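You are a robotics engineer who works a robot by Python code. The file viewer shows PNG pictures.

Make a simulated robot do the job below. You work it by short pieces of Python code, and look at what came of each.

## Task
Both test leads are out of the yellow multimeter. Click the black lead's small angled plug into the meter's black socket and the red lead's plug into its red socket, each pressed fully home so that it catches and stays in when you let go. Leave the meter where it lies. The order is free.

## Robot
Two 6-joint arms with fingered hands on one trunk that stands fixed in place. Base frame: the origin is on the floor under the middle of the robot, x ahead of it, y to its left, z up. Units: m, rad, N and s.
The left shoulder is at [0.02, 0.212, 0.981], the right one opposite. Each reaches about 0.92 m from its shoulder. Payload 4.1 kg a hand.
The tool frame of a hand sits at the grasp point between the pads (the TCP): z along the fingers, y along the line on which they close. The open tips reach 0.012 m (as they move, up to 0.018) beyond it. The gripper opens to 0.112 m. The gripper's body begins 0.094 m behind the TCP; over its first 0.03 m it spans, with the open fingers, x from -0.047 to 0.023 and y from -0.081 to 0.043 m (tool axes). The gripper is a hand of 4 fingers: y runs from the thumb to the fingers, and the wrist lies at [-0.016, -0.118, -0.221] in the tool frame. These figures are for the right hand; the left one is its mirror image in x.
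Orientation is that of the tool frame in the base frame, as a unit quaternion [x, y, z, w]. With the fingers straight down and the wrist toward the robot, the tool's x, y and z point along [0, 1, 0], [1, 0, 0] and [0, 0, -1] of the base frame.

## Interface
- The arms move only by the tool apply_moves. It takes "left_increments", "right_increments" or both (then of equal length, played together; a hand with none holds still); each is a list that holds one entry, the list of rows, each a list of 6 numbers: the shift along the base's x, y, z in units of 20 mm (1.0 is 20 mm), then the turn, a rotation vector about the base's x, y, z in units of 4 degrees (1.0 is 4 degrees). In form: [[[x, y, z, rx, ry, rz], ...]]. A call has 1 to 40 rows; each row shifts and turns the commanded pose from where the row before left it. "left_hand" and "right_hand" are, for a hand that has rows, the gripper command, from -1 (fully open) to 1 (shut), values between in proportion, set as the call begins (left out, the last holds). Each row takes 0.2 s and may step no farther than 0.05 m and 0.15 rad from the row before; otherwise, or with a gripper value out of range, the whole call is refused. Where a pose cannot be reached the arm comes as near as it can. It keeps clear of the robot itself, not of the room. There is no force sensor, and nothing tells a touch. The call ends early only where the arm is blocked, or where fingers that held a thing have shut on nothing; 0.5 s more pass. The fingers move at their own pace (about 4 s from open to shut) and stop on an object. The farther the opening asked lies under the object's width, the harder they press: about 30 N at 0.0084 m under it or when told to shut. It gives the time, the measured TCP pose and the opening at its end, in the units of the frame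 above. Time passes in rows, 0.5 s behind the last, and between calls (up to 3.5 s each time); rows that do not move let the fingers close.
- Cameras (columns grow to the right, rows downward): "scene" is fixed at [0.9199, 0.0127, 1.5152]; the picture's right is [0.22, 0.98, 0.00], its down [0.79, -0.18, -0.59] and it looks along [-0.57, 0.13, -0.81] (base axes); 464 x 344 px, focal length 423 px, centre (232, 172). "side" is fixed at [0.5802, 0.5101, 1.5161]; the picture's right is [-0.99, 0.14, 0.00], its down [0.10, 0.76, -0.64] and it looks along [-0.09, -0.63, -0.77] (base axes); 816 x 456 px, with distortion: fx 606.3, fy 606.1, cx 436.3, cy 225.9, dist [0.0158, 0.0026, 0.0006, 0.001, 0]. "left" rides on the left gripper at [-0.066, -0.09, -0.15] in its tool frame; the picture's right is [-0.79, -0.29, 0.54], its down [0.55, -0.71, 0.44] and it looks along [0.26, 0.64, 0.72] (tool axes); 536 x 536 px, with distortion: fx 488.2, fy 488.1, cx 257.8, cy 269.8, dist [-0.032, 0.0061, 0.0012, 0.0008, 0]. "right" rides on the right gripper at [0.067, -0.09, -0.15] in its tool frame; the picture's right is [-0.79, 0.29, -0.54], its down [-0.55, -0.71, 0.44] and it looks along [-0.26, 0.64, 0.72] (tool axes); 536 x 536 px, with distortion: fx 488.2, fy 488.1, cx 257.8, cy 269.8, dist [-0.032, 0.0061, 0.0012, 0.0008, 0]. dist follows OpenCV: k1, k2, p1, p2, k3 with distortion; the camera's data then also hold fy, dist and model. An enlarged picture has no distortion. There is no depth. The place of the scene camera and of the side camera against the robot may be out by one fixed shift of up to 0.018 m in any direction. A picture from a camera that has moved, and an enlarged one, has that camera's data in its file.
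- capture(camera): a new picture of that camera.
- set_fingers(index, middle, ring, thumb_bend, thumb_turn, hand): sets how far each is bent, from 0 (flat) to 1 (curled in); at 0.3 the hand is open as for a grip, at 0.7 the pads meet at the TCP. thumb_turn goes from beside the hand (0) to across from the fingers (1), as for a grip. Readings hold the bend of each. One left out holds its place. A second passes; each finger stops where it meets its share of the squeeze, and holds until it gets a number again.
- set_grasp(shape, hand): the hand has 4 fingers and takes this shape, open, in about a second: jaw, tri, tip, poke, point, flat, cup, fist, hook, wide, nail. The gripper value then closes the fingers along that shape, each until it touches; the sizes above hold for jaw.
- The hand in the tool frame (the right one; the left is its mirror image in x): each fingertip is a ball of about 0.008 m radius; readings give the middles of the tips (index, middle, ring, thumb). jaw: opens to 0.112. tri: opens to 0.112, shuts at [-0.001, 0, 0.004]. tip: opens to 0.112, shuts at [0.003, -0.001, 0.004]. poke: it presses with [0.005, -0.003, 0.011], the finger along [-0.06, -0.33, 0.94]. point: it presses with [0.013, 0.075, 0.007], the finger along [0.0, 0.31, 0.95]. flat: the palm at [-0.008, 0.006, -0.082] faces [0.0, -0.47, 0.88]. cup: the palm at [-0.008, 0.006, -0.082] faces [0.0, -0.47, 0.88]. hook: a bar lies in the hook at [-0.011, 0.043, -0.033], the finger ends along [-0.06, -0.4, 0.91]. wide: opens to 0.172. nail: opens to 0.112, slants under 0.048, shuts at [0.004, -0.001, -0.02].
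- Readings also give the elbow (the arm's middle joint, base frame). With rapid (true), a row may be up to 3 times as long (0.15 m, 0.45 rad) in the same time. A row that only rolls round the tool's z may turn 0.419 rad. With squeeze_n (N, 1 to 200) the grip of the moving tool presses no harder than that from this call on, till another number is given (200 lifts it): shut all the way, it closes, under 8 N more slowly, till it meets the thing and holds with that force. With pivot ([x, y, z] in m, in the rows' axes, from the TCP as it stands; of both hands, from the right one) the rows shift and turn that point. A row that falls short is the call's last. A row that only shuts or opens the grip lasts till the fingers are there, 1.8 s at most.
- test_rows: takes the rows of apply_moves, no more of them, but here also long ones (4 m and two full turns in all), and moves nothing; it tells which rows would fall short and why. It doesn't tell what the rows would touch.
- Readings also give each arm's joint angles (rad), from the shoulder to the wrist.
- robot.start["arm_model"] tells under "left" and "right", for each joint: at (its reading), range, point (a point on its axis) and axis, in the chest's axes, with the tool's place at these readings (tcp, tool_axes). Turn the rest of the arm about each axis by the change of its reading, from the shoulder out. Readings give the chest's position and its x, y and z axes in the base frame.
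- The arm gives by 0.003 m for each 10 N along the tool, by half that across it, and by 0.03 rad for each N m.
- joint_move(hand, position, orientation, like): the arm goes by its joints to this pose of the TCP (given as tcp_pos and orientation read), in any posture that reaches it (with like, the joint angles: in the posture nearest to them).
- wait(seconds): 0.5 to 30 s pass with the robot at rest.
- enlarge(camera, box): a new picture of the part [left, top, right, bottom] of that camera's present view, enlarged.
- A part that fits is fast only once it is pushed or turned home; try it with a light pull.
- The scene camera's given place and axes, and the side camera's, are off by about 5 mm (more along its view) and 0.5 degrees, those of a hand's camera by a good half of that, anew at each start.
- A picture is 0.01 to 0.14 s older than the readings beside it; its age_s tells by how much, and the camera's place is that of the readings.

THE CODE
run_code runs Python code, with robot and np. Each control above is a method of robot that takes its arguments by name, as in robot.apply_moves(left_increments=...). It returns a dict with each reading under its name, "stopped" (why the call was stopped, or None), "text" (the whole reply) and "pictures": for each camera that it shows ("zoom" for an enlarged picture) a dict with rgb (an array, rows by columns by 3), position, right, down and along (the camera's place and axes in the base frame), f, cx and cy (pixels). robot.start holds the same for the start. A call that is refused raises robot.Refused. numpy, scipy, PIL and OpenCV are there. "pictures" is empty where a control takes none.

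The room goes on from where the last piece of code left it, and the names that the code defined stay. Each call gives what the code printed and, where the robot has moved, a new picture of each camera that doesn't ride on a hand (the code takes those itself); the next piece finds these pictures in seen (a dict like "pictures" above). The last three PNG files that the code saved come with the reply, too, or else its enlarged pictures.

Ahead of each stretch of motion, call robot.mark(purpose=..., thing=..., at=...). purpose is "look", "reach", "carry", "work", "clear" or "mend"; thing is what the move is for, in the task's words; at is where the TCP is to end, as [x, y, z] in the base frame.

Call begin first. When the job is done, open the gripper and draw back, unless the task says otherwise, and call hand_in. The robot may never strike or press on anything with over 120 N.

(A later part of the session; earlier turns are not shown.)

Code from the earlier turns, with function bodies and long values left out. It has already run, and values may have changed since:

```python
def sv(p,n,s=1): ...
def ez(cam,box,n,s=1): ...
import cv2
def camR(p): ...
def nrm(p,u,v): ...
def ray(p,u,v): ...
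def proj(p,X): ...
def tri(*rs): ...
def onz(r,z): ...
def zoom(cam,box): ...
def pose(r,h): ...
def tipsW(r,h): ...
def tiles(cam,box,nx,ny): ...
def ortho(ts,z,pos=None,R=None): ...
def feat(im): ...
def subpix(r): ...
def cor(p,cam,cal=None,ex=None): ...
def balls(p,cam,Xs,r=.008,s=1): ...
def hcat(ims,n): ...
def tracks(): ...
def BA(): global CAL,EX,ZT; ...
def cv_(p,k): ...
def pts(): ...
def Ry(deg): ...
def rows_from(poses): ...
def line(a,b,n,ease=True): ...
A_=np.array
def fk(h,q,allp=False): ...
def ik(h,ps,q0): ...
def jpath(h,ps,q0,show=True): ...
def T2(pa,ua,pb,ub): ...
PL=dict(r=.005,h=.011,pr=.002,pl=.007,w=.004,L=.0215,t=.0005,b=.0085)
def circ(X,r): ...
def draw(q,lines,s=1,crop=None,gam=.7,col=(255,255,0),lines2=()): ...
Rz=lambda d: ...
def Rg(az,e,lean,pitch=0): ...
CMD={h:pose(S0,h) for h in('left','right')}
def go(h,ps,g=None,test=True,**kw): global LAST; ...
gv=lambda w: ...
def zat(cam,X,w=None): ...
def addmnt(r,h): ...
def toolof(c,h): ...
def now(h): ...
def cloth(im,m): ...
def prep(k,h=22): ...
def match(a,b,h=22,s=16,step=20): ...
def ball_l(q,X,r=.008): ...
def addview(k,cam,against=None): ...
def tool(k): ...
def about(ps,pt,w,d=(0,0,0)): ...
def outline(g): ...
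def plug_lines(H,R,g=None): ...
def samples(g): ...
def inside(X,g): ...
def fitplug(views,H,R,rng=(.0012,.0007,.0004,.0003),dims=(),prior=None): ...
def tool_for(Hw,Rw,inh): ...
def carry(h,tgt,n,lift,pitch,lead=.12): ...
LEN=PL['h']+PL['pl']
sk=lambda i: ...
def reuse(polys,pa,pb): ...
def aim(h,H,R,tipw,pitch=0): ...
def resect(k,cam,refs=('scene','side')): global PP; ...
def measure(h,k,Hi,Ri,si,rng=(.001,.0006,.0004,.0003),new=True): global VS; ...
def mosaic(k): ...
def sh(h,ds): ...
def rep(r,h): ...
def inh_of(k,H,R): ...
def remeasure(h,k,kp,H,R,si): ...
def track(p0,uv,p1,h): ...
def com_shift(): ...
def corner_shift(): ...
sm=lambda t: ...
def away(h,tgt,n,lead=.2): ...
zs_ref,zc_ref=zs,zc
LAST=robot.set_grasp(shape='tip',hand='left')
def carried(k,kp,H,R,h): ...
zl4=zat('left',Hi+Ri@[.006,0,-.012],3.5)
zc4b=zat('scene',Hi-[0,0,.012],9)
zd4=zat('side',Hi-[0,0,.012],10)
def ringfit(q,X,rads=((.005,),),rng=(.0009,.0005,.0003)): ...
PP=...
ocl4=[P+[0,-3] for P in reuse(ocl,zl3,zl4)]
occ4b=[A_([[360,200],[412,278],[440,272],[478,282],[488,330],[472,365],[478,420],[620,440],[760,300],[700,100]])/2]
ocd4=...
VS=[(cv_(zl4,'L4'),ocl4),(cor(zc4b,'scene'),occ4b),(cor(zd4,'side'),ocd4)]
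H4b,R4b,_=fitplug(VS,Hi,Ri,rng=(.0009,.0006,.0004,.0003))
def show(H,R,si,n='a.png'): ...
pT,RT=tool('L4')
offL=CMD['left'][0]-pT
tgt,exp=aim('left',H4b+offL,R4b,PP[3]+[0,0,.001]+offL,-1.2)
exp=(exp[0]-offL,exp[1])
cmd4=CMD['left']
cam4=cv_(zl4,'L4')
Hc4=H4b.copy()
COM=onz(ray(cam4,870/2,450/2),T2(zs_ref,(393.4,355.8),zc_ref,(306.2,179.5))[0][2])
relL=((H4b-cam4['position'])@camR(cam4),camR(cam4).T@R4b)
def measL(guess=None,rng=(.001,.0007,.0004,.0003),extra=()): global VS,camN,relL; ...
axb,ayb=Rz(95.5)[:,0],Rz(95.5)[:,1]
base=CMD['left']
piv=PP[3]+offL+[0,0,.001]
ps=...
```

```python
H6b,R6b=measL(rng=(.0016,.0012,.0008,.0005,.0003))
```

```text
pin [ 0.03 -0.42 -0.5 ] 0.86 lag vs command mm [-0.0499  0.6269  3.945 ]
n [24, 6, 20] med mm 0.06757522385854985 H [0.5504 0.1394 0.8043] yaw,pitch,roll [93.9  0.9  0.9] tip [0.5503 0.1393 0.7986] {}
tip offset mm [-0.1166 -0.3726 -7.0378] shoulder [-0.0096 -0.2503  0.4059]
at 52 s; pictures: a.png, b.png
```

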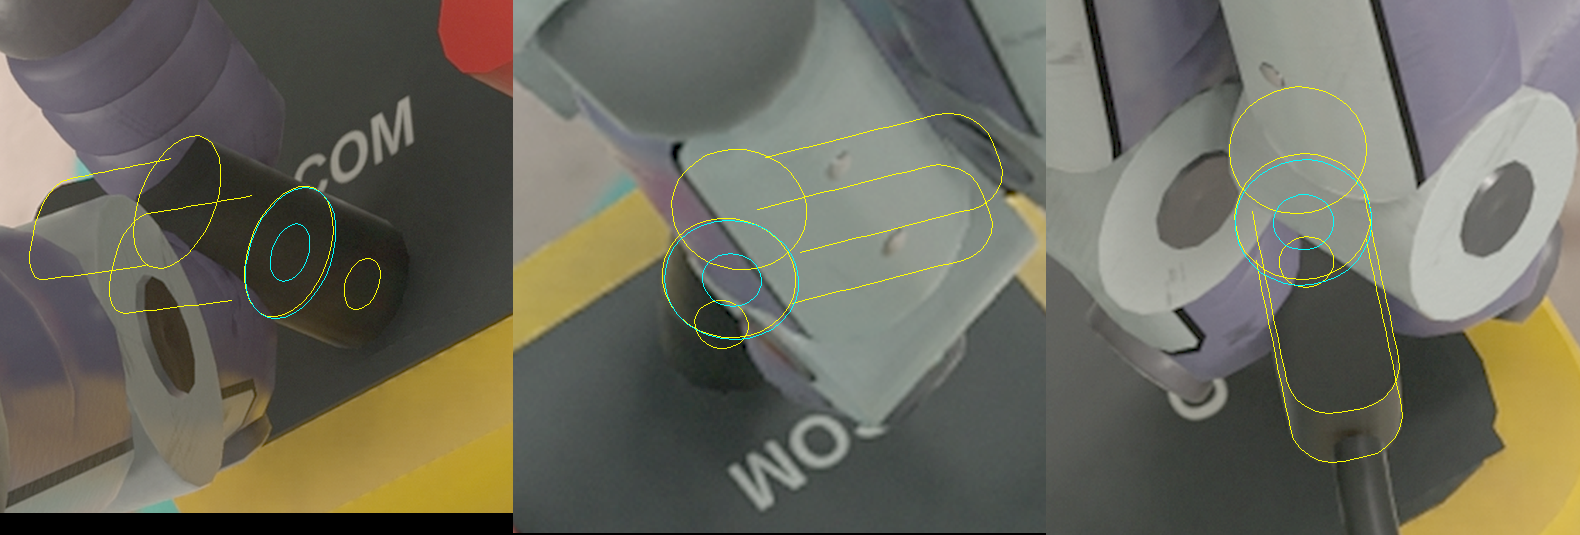

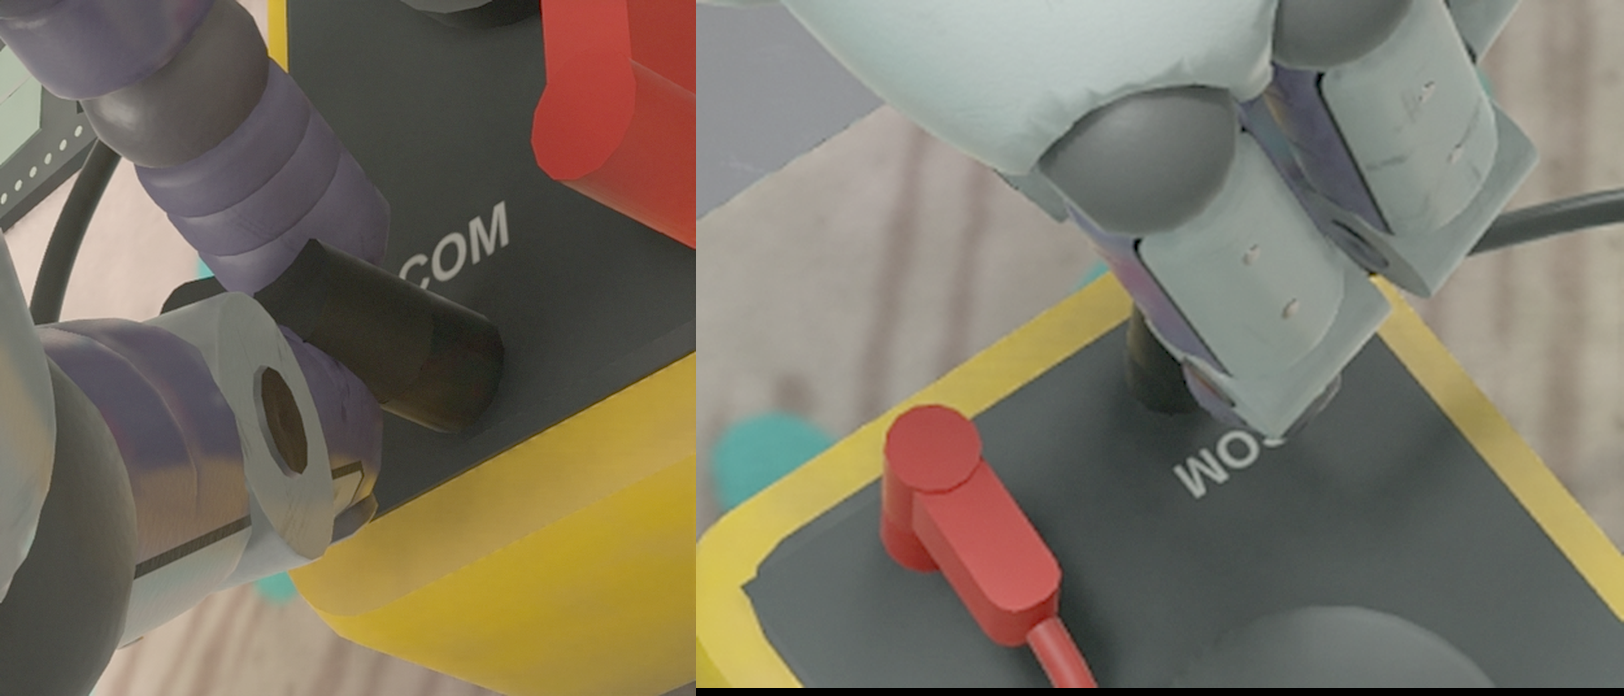

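```python
ps=[CMD['left']]+[about(base,piv,a*ayb,A_([-.1,0,-z])*1e-3) for z,a in((14.5,-4.6),(16,-5.2),(16,-5.2))]
robot.mark(purpose='work',thing="black lead's plug home in the black socket",at=ps[-1][0].tolist())
go('left',ps,test=False)
H7b,R7b=measL(guess=(H6b,R6b))
```

```text
t 52.6 stop None tcp [0.5489 0.146  0.8017] err mm [-0.1168  0.6111  6.4229] rot deg [-0.31 -0.23  0.4 ]
 width 0.0022 bend [0.71, 1.0, 1.0, 0.68, 1.0] idx [-0.0054, 0.0056, 0.0038] thumb [0.0021, -0.0087, 0.0018] q [-0.417, 0.956, 0.0, 1.613, 1.625, -1.183, -1.208]
 mid [0.5487 0.145  0.7983] az 9.1 dz -0.0004 dist 0.0163
 TEXT ["left joints allow a turn about the tool's z of: [1.047, -1.571]"]
Traceback (most recent call last):
  File "code66", line 4, in <module>
    H7b,R7b=measL(guess=(H6b,R6b))
            ~~~~~^^^^^^^^^^^^^^^^^
  File "code63", line 7, in measL
    uv,s=track(zl4,(445,219),p,24);X=onz(ray(cam4,445.5,219.5),COM[2])
         ~~~~~^^^^^^^^^^^^^^^^^^^^
  File "code48", line 8, in track
    u,v=uv;r=cv2.matchTemplate(b,a[v-h:v+h+1,u-h:u+h+1],cv2.TM_CCOEFF_NORMED);q=subpix(r);return q[0][::-1]+h,q[1]
                                                                                                 ~^^^
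TypeError: 'NoneType' object is not subscriptable
at 53 s; pictures: scene, side, 402_zoom.png
```

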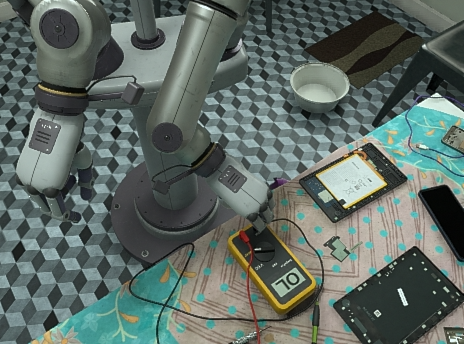

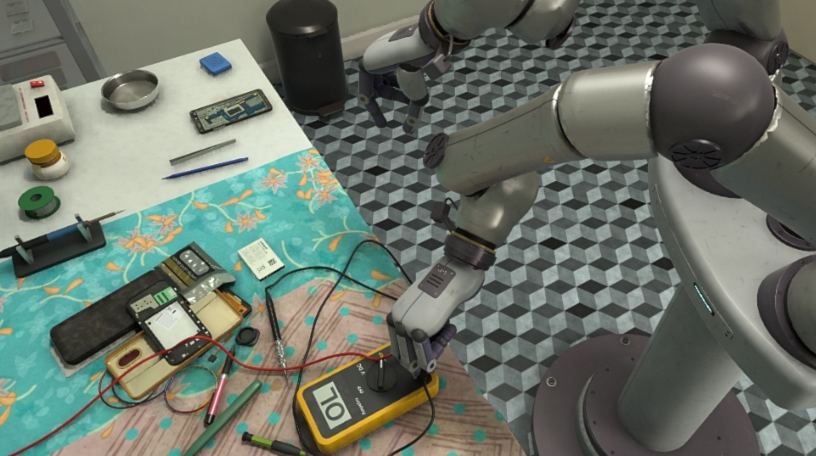

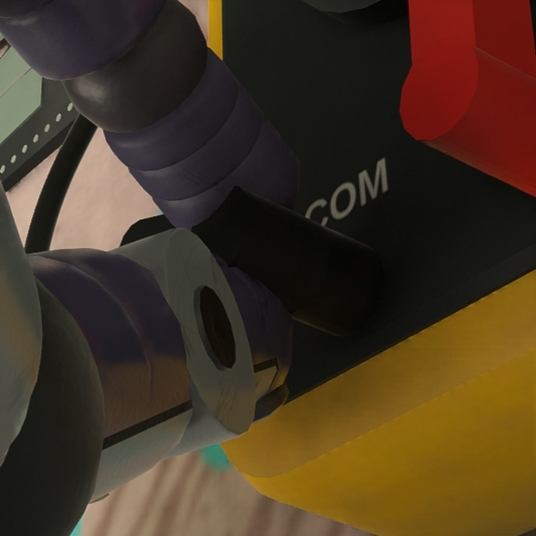

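```python
def track(p0,uv,p1,h):
    a=cv2.cvtColor(np.asarray(p0['rgb']).astype('uint8'),cv2.COLOR_RGB2GRAY).astype('f4');b=cv2.cvtColor(np.asarray(p1['rgb']).astype('uint8'),cv2.COLOR_RGB2GRAY).astype('f4')
    u,v=uv;r=cv2.matchTemplate(b,a[v-h:v+h+1,u-h:u+h+1],cv2.TM_CCOEFF_NORMED);_,mx,_,(j,i)=cv2.minMaxLoc(r[1:-1,1:-1].copy());i+=1;j+=1
    return A_([j-(r[i,j+1]-r[i,j-1])/2/(r[i,j+1]+r[i,j-1]-2*mx),i-(r[i+1,j]-r[i-1,j])/2/(r[i+1,j]+r[i-1,j]-2*mx)])+h,mx
H7b,R7b=measL(guess=(H6b,R6b))
BL=[240,310,400,470];b0=zoom('left',BL)
def red_now():
    zs=zoom('side',[380,335,450,385]);zc=zoom('scene',[225,212,275,252])
    a,sa=track(zs_ref,(104,260),zs,40);b,sb=track(zc_ref,(298,317),zc,24);c,sc=track(zc_ref,(165,180),zc,22)
    print('dial mark shift mm',(T2(zs,a,zc,b)[0]-T2(zs_ref,(104,260),zc_ref,(298,317))[0])*1e3,round(sa,2),round(sb,2),'red head px',c-[165,180])
red_now()
ps=[CMD['left']]+[about(base,piv,a*ayb,A_([-.1,0,-z])*1e-3) for z,a in((14,-4.5),(12,-3.8),(10,-3),(8.5,-2.4),(7,-2),(7,-2))]
robot.mark(purpose='work',thing="light pull on the black lead's plug",at=ps[-1][0].tolist())
go('left',ps,test=False)
```

```text
pin [ 0.82 -0.35 -0.08] 0.82 lag vs command mm [0.0327 0.8077 6.2795]
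n [18, 8, 19] med mm 0.045241555830243856 H [0.5505 0.1392 0.8042] yaw,pitch,roll [94.  -0.   1.3] tip [0.5504 0.1392 0.7985] {}
tip offset mm [-0.0925 -0.3124 -7.1674] shoulder [ 0.073  -0.3058  0.2763]
dial mark shift mm [0.6168 0.4793 0.7281] 0.99 0.95 red head px [-0.4355  1.8398]
t 53.9 stop None tcp [0.5484 0.145  0.8052] err mm [-0.5195 -1.3999  1.2752] rot deg [ 0.17  0.28 -0.14]
 width 0.0026 bend [0.71, 1.0, 1.0, 0.68, 1.0] idx [-0.0054, 0.0056, 0.0038] thumb [-0.0016, -0.0108, 0.003] q [-0.405, 0.923, 0.0, 1.639, 1.632, -1.133, -1.201]
 mid [0.5484 0.142  0.8006] az 21.0 dz 0.0019 dist 0.0169
 TEXT ["left joints allow a turn about the tool's z of: [1.047, -1.745]"]
at 54 s; pictures: scene, side, a.png, b.png
```

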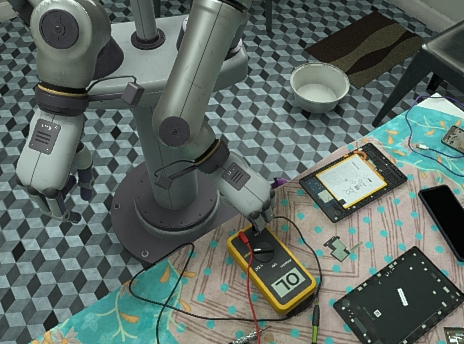

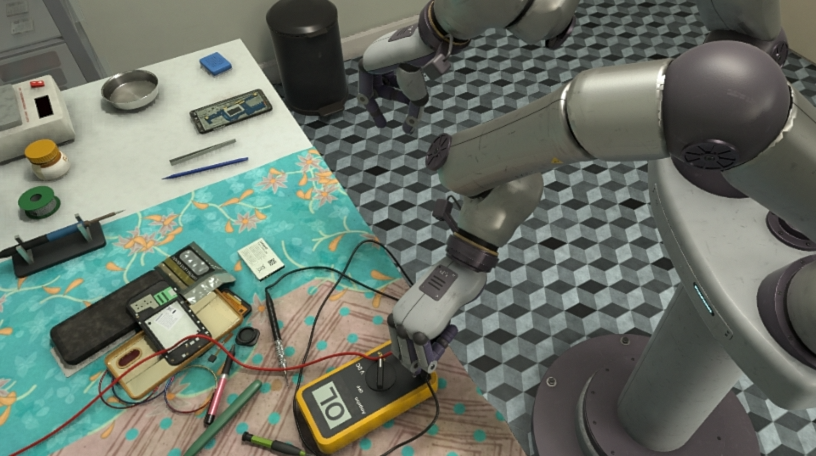

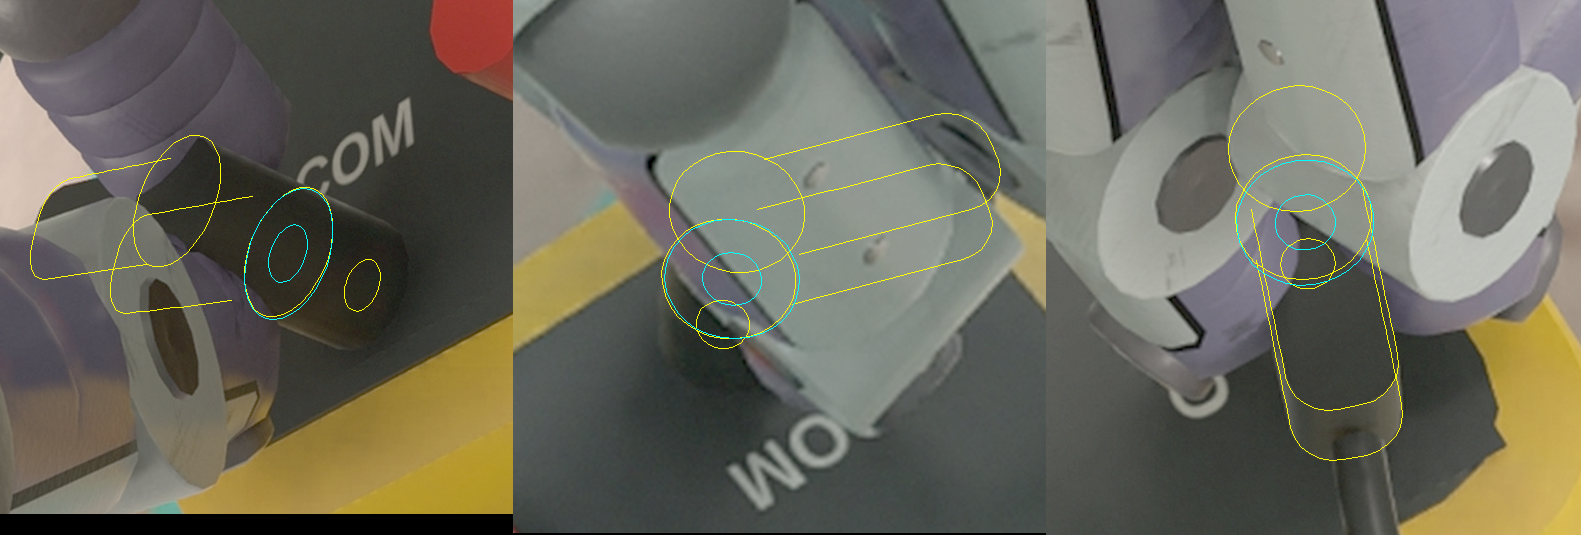

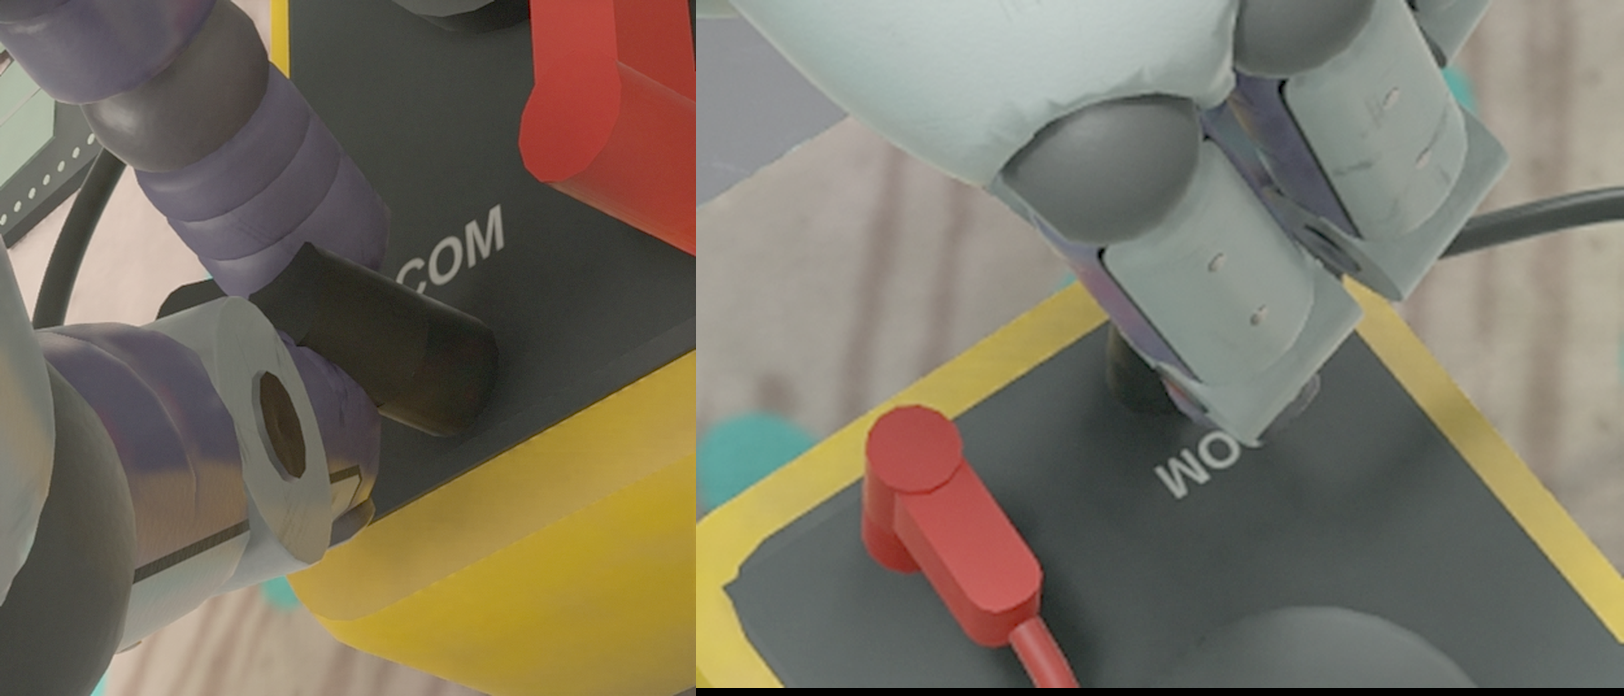

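```python
b1=zoom('left',BL);red_now();now('left')
hcat([draw(b0,[],1.5,gam=.5),draw(b1,[],1.5,gam=.5)],'c.png')
```

```text
dial mark shift mm [-15.1179  -9.5973  15.7498] 0.98 0.56 red head px [-7.9218  9.0703]
t 53.9 stop None tcp [0.5479 0.1443 0.8048] err mm [-1.0169 -2.0875  0.8325] rot deg [ 0.02  0.21 -0.13]
 width 0.0026 bend [0.71, 1.0, 1.0, 0.68, 1.0] idx [-0.0054, 0.0056, 0.0038] thumb [-0.0016, -0.0108, 0.003] q [-0.405, 0.923, 0.0, 1.639, 1.632, -1.133, -1.201]
 mid [0.5479 0.1413 0.8001] az 21.0 dz 0.0019 dist 0.0169
 TEXT ["left joints allow a turn about the tool's z of: [1.047, -1.745]"]
at 54 s; pictures: c.png
```

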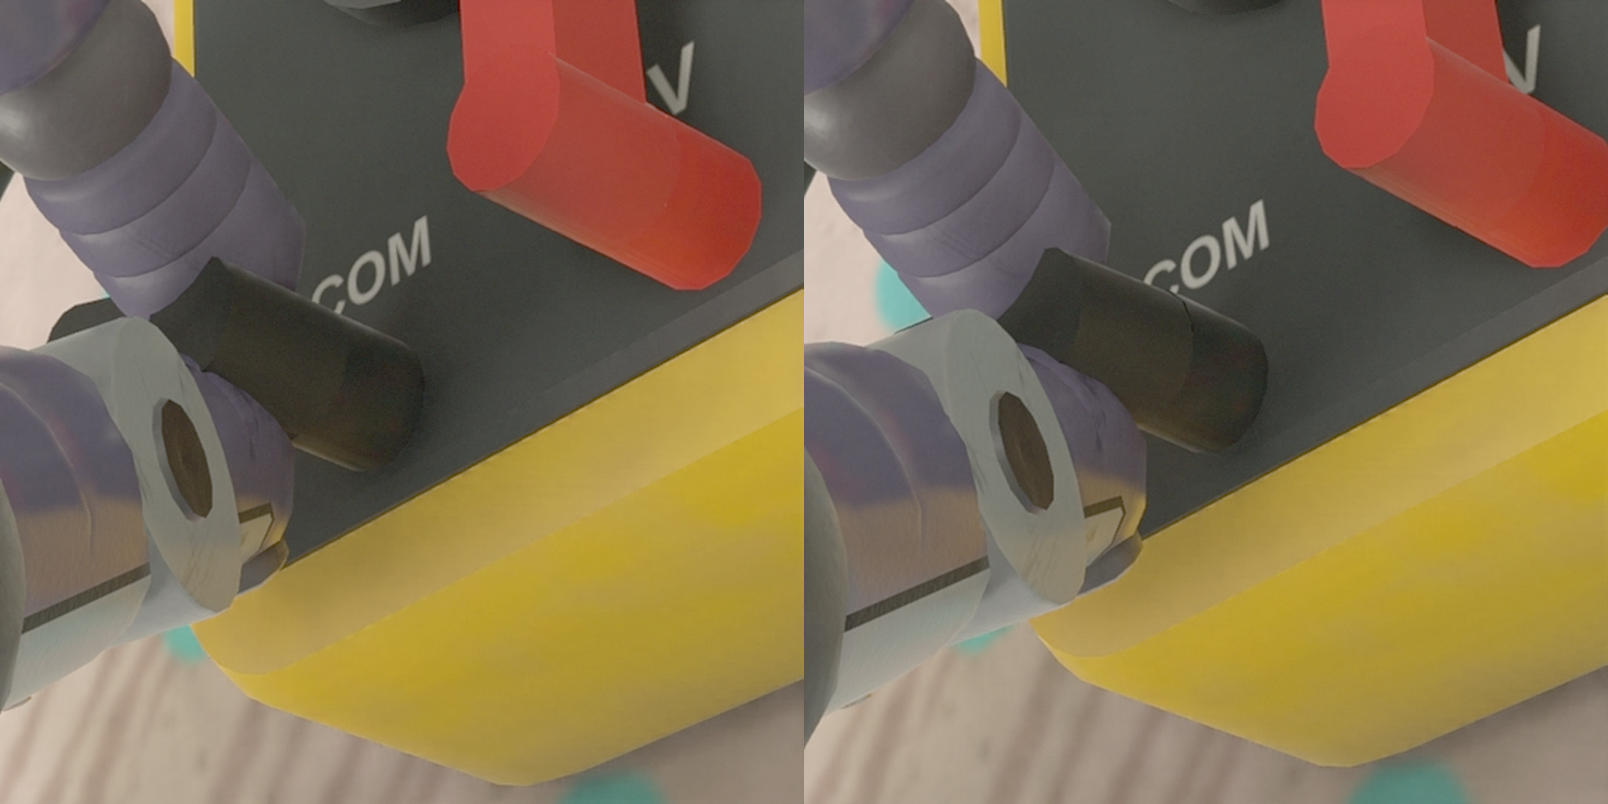

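```python
zs=zoom('side',[380,335,450,385]);zc=zoom('scene',[225,212,275,252])
hcat([draw(zs,[],1),draw(zc,[],2)],'a.png')
b2=zoom('left',[255,340,345,430]);draw(b2,[],2,gam=.45).save('b.png')
hcat([draw(zoom('side',[280,300,480,456]),[],1),draw(zoom('scene',[200,200,340,330]),[],2)],'c.png')
```

```text
at 54 s; pictures: a.png, b.png, c.png
```

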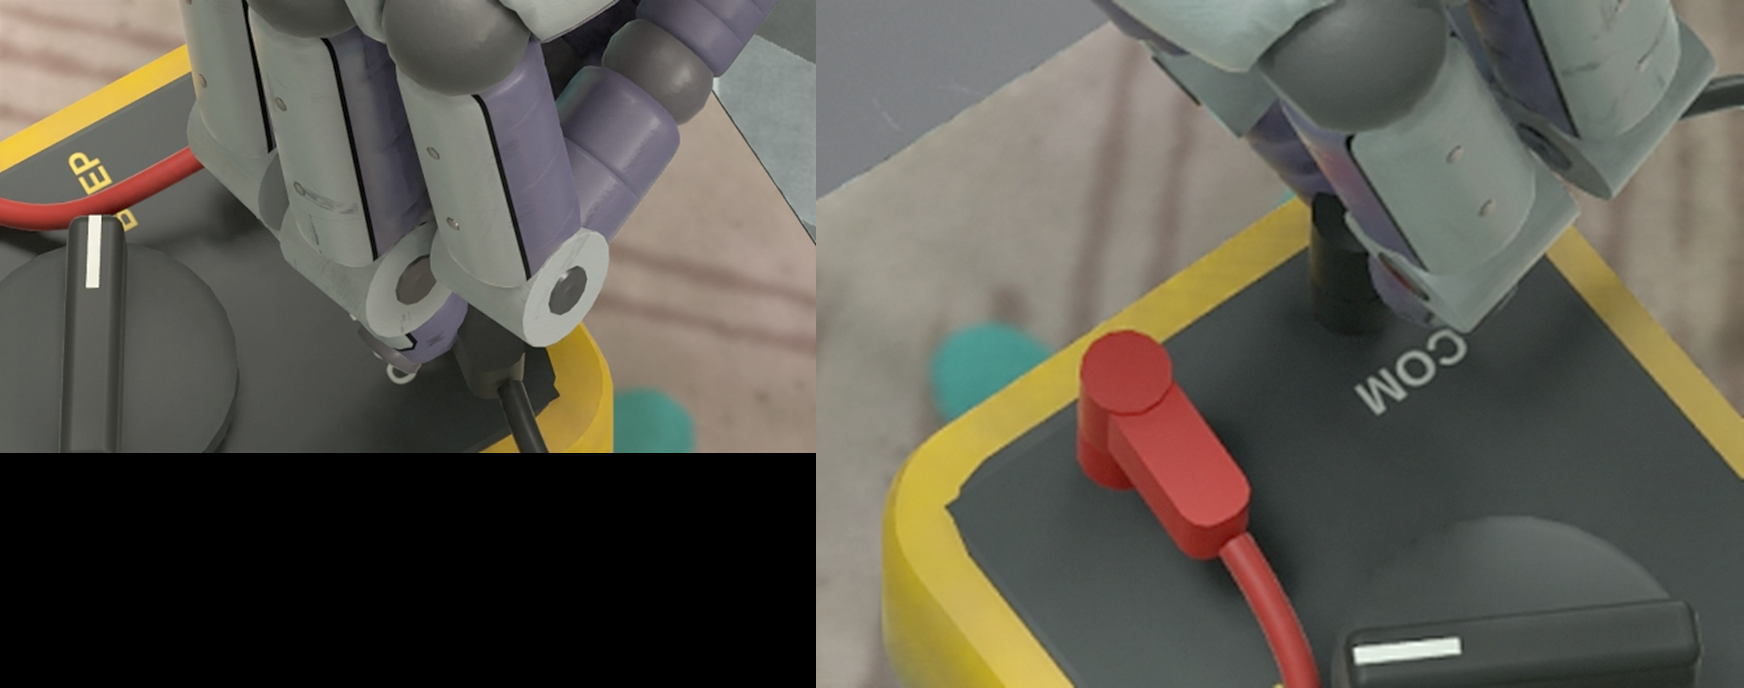

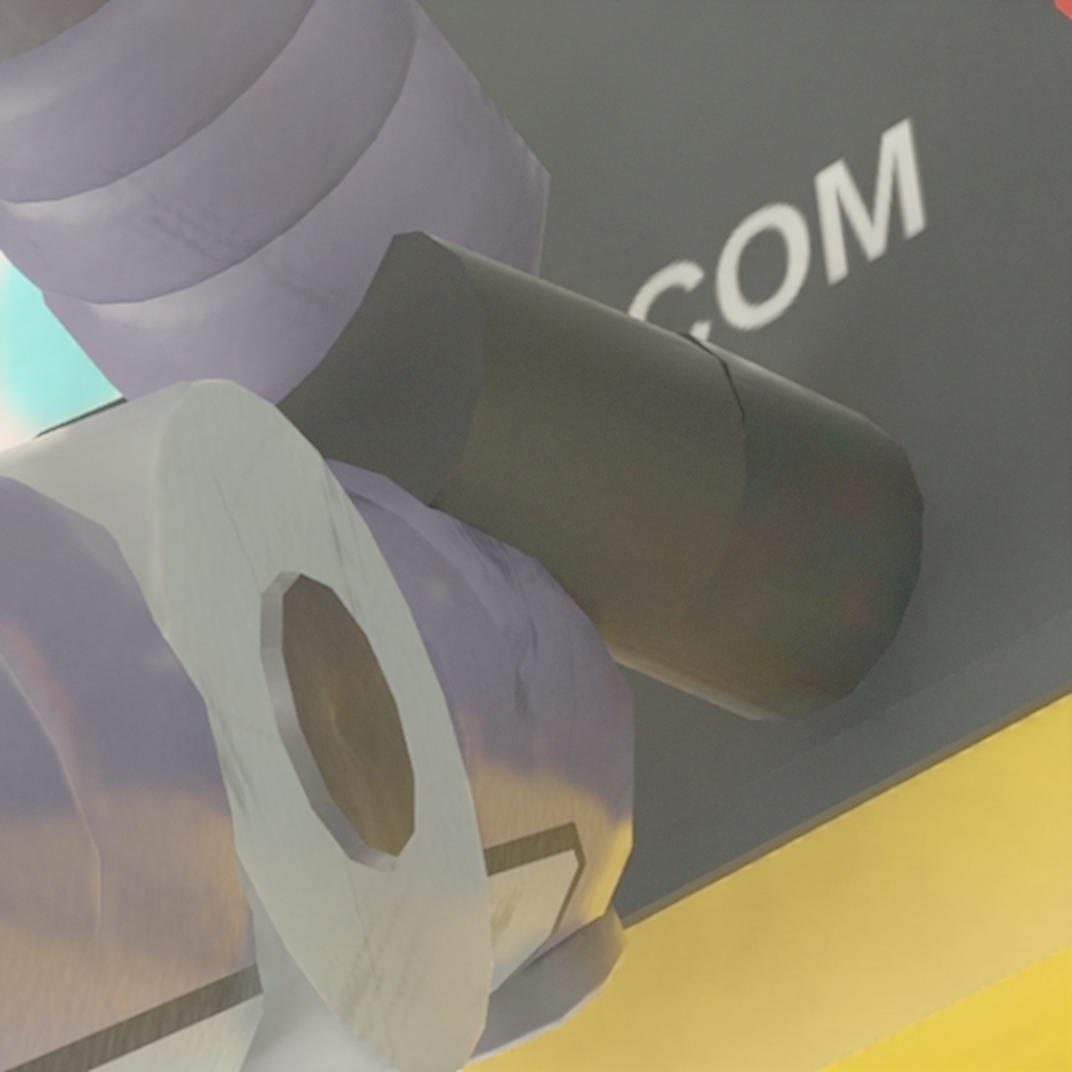

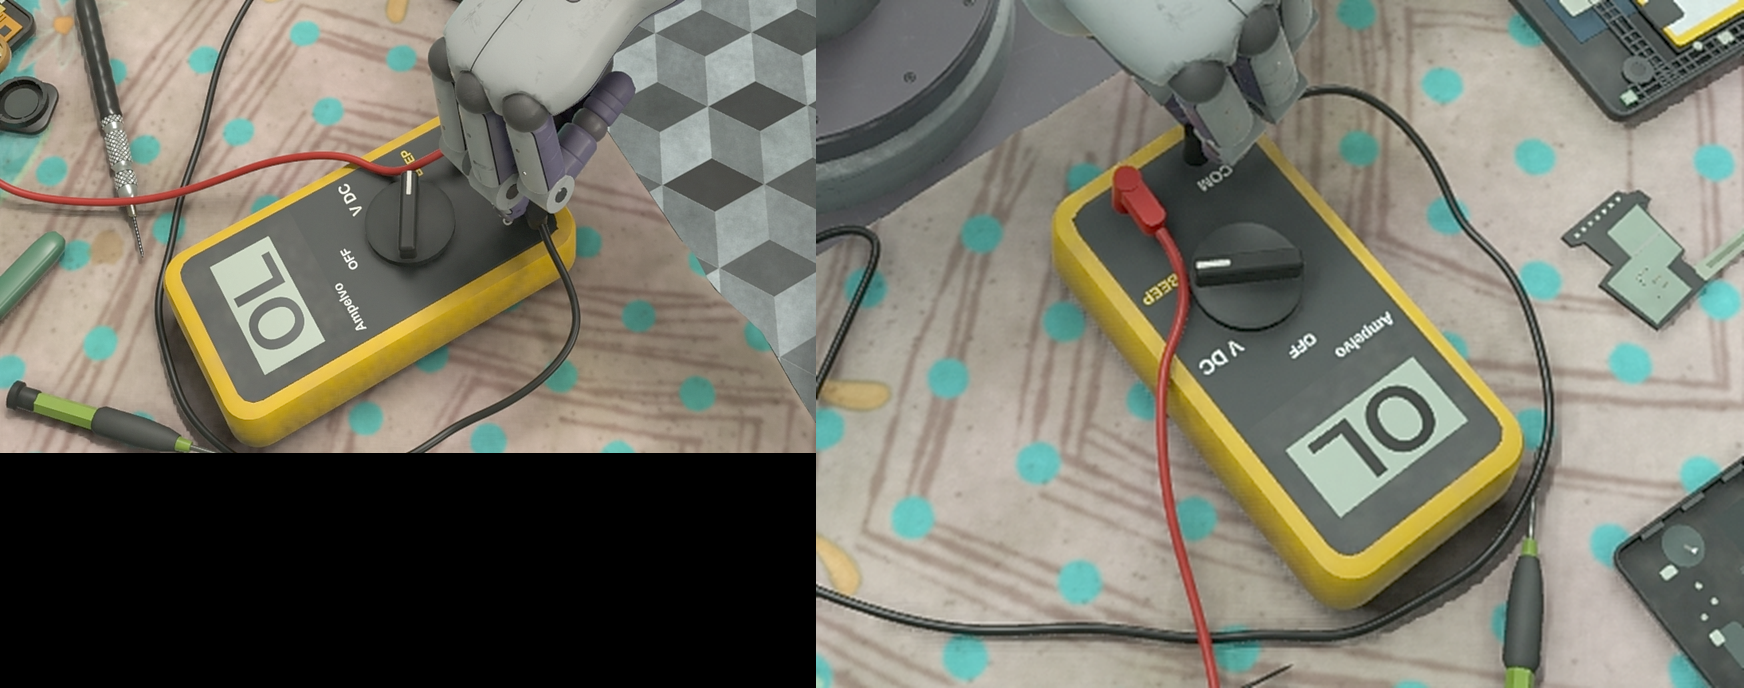

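```python
def white(p,box):
    a=np.asarray(p['rgb']).astype('f4')[box[1]:box[3],box[0]:box[2]].min(2);w=np.clip((a-.45*a.max())/(.3*a.max()),0,1);y,x=np.indices(a.shape);return A_([(x*w).sum(),(y*w).sum()])/w.sum()+box[:2]+.5
m0=T2(zs_ref,white(zs_ref,[80,215,130,310]),zc_ref,white(zc_ref,[262,303,335,332]))
m1=T2(zs,white(zs,[70,205,120,300]),zc,white(zc,[258,310,331,340]))
print(m0,m1,(m1[0]-m0[0])*1e3)
a,s=track(zs_ref,(566,405),zs,22);print('side corner px',a-[566,405],s)
a,s=track(zs_ref,(103,178),zs,18);print('side EP px',a-[103,178],s)
for nm,uv,h in(('scene corner',(74,243),12),('scene M',(290,190),12)):
    a,s=track(zc_ref,uv,zc,h);print(nm,a-uv,s)
H8b,R8b=measL(guess=(H7b+[.0012,-.0024,.001],Rz(104)),rng=(.0015,.001,.0007,.0004,.0003))
```

```text
(array([0.6001, 0.1313, 0.8014]), [0.0, 0.0]) (array([0.6015, 0.1298, 0.8013]), [0.0001, 0.0001]) [ 1.4345 -1.5055 -0.0483]
side corner px [ -9.9507 -16.9353] 0.9888434410095215
side EP px [-13.2066  -7.6639] 0.9822545647621155
scene corner [-7.2627 10.4475] 0.9907926917076111
scene M [-8.0953  7.0992] 0.9922782778739929
pin [-1.92  1.31  0.64] 0.91 lag vs command mm [-2.2094  0.6894  0.4118]
n [20, 15, 7] med mm 0.06909788061544044 H [0.5515 0.1367 0.8058] yaw,pitch,roll [98.  -4.6  3.1] tip [0.5511 0.1371 0.8001] {}
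tip offset mm [ 0.0532 -1.5015 -5.52  ] shoulder [ 0.531  -2.0424  1.8905]
at 54 s; pictures: a.png, b.png
```

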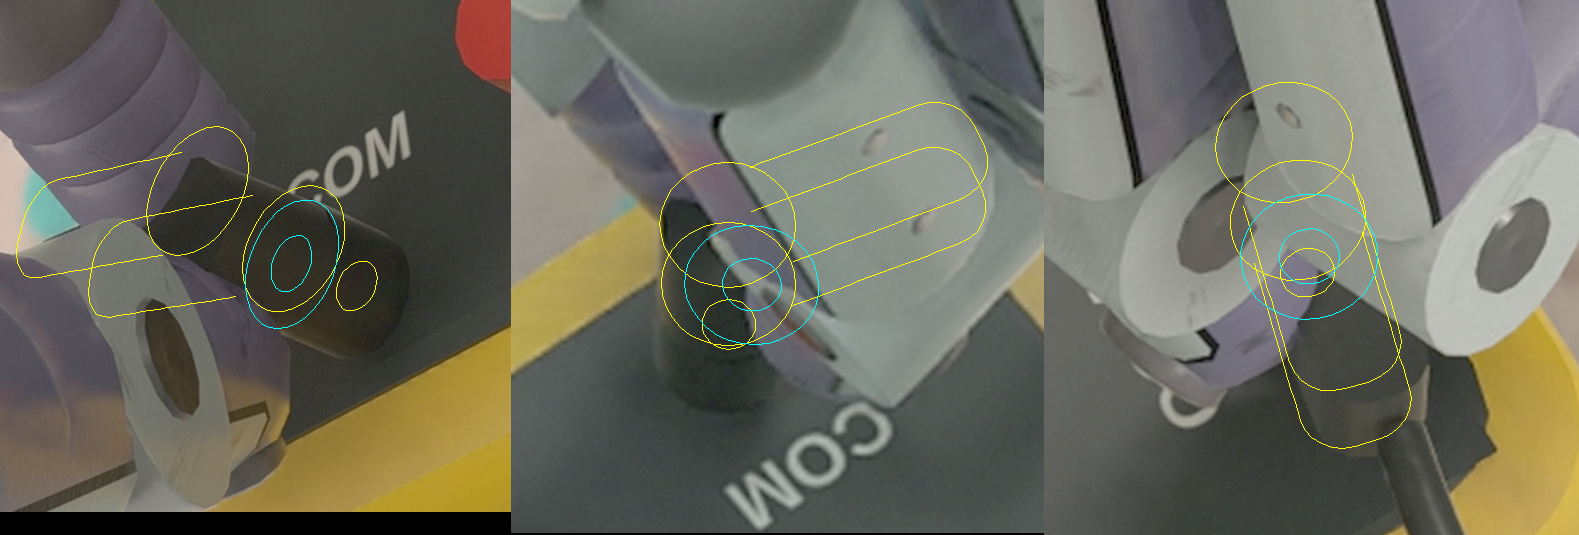

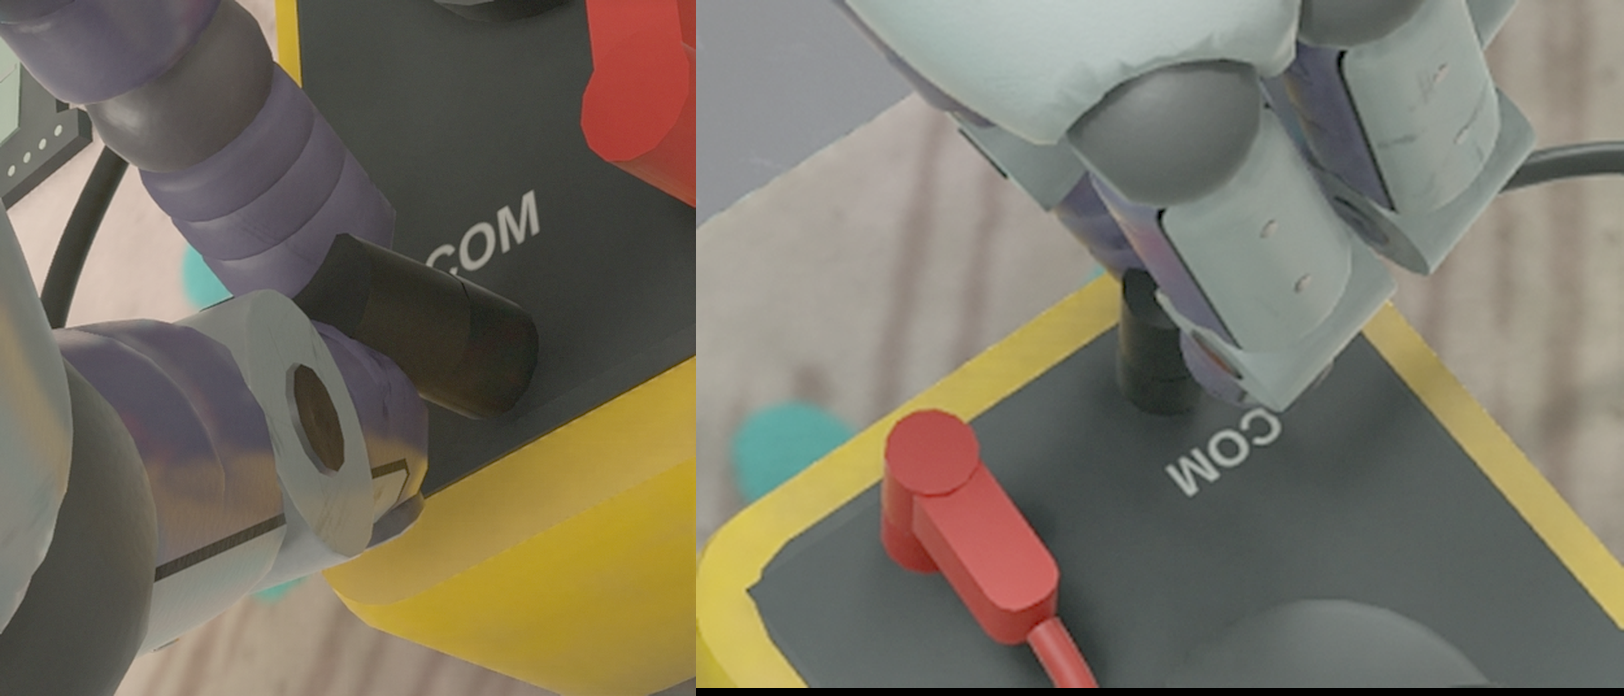

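```python
ps=sh('left',[[-.2,.4,.8],[-.5,.9,1.6],[-.5,.9,1.6]])
robot.mark(purpose='work',thing="light pull on the black lead's plug",at=ps[-1][0].tolist())
go('left',ps,test=False)
zs=zoom('side',[380,335,450,385]);zc=zoom('scene',[225,212,275,252])
hcat([draw(zs,[],1),draw(zc,[],2)],'a.png')
b3=zoom('left',[255,340,345,430]);hcat([draw(b2,[],1.5,gam=.45),draw(b3,[],1.5,gam=.45)],'b.png')
def dial(zs,zc):return T2(zs,white(zs,[60,195,130,305]),zc,white(zc,[248,305,335,344]))
print(dial(zs,zc),(dial(zs,zc)[0]-m0[0])*1e3)
```

```text
t 54.8 stop None tcp [0.5499 0.1474 0.807 ] err mm [1.4805 0.1001 1.4752] rot deg [ 0.02  0.25 -0.25]
 width 0.0028 bend [0.71, 1.0, 1.0, 0.68, 1.0] idx [-0.0068, 0.0063, 0.0044] thumb [-0.0051, -0.0108, 0.0034] q [-0.403, 0.92, 0.0, 1.641, 1.632, -1.131, -1.204]
 mid [0.5516 0.1428 0.8014] az 28.2 dz 0.0024 dist 0.0172
 TEXT ["left joints allow a turn about the tool's z of: [1.047, -1.745]"]
(array([0.6044, 0.1307, 0.8013]), [0.0, 0.0]) [ 4.3058 -0.6168 -0.0313]
at 55 s; pictures: scene, side, a.png, b.png
```

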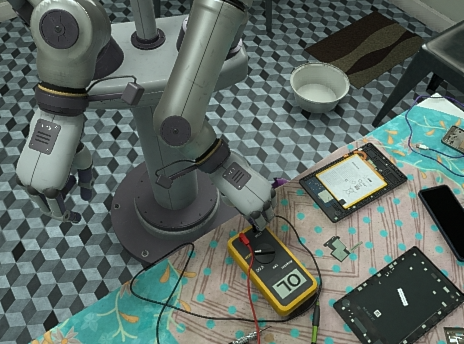

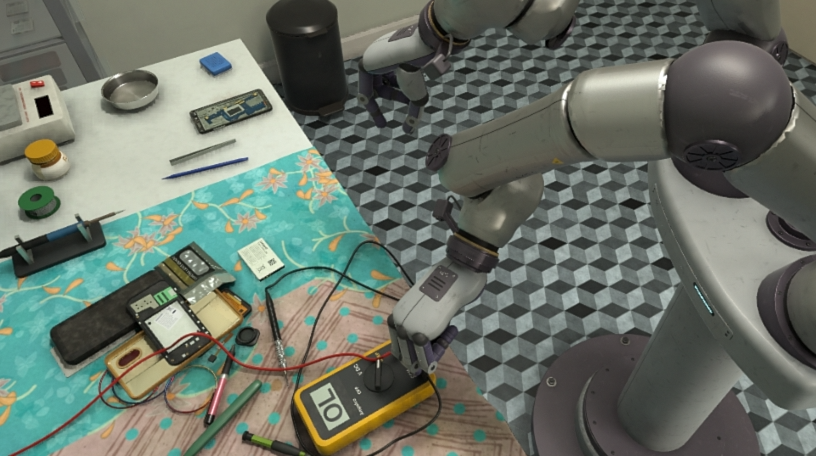

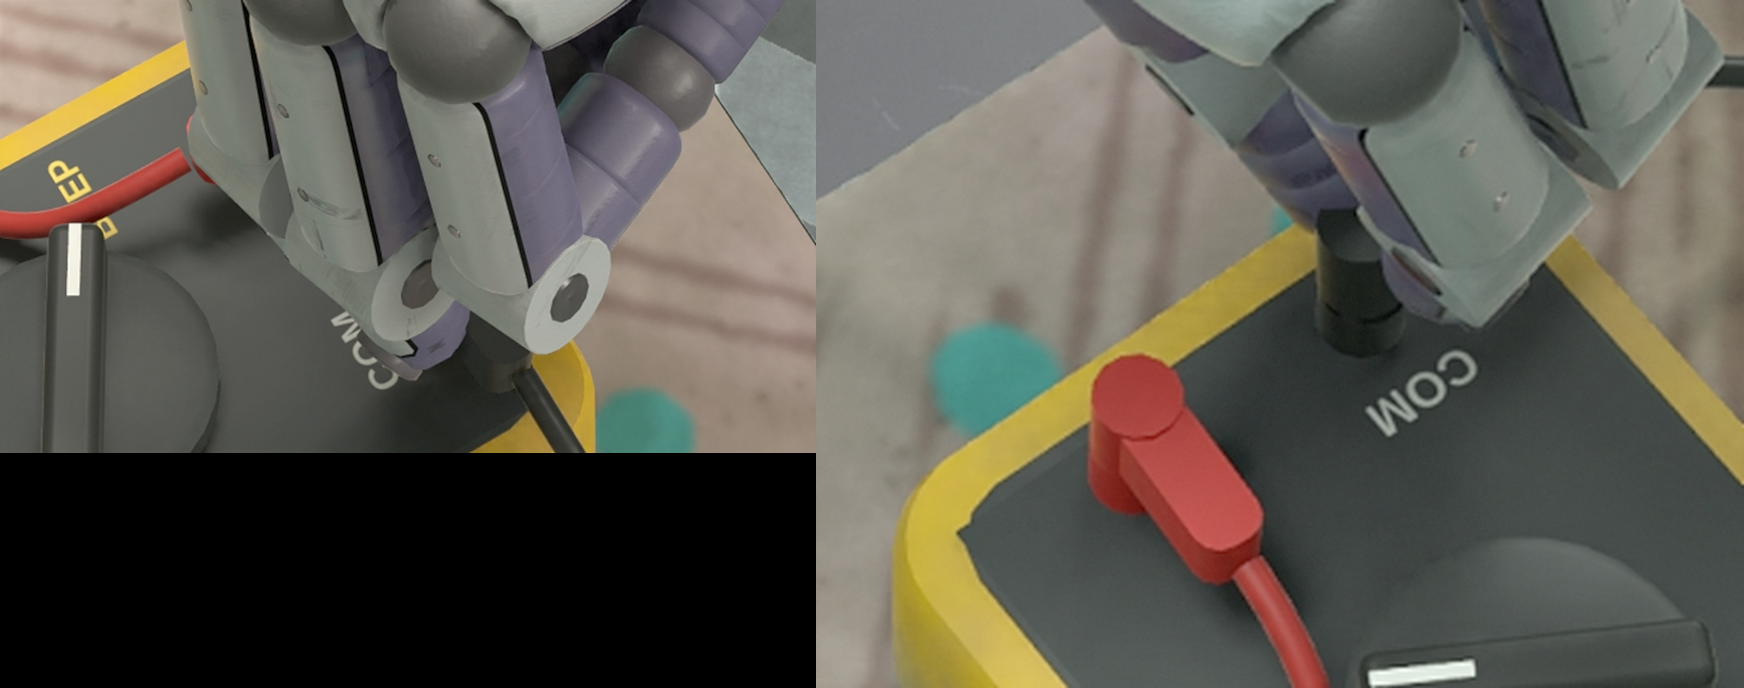

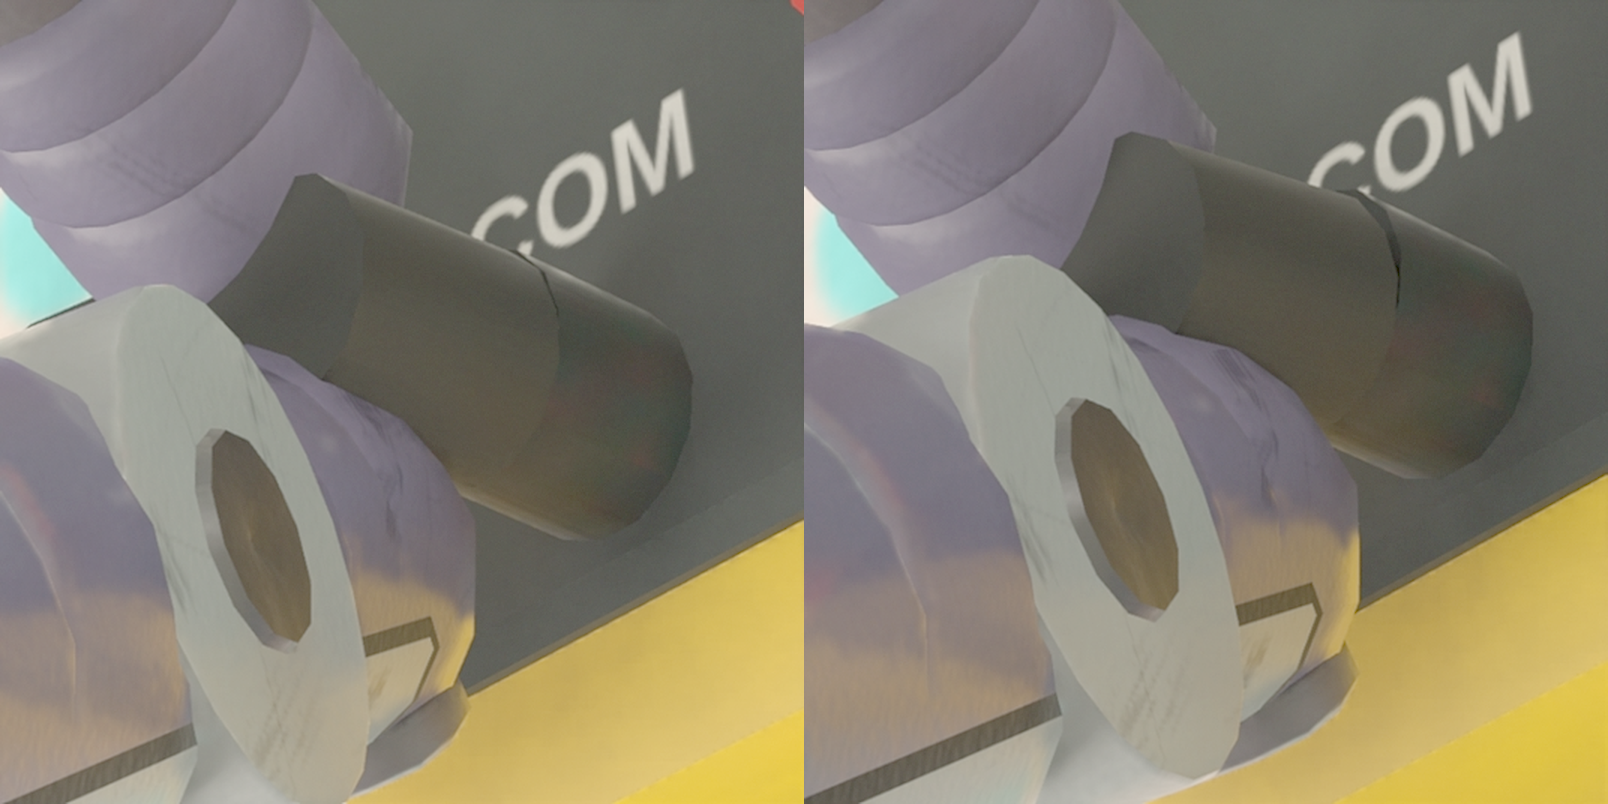

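```python
t1=about(base,piv,-2*ayb,A_([-.1,0,-7.8])*1e-3)
ps=line(CMD['left'],t1,3,0)
robot.mark(purpose='mend',thing="black lead's plug, tilted by the thumb",at=ps[-1][0].tolist())
go('left',ps,test=False)
LAST=robot.wait(seconds=3);rep(LAST,'left')
zs=zoom('side',[380,335,450,385]);zc=zoom('scene',[225,212,275,252])
hcat([draw(zs,[],1),draw(zc,[],2)],'a.png')
b4=zoom('left',[255,340,345,430]);hcat([draw(b3,[],1.5,gam=.45),draw(b4,[],1.5,gam=.45)],'b.png')
print(dial(zs,zc),(dial(zs,zc)[0]-m0[0])*1e3)
```

```text
t 55.7 stop None tcp [0.5478 0.146  0.8053] err mm [-1.1195 -0.3999  2.1752] rot deg [-0.08  0.04 -0.18]
 width 0.0024 bend [0.71, 1.0, 1.0, 0.68, 1.0] idx [-0.0068, 0.0063, 0.0044] thumb [-0.0051, -0.0108, 0.0034] q [-0.403, 0.923, 0.0, 1.637, 1.632, -1.131, -1.203]
 mid [0.5496 0.1414 0.7997] az 28.3 dz 0.0024 dist 0.0172
 TEXT ["left joints allow a turn about the tool's z of: [1.047, -1.745]"]
t 58.7 stop None tcp [0.55   0.1449 0.8049] err mm [ 1.0805 -1.4999  1.7752] rot deg [-0.14  0.16 -0.01]
 width 0.0023 bend [0.71, 1.0, 1.0, 0.68, 1.0] idx [-0.0068, 0.0063, 0.0044] thumb [-0.002, -0.0102, 0.0023] q [-0.403, 0.925, 0.0, 1.634, 1.632, -1.131, -1.203]
 mid [0.5511 0.1415 0.8002] az 19.4 dz 0.0005 dist 0.0173
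(array([0.6059, 0.1317, 0.8024]), [0.0003, 0.0003]) [5.7787 0.4478 1.042 ]
at 59 s; pictures: scene, side, a.png, b.png
```

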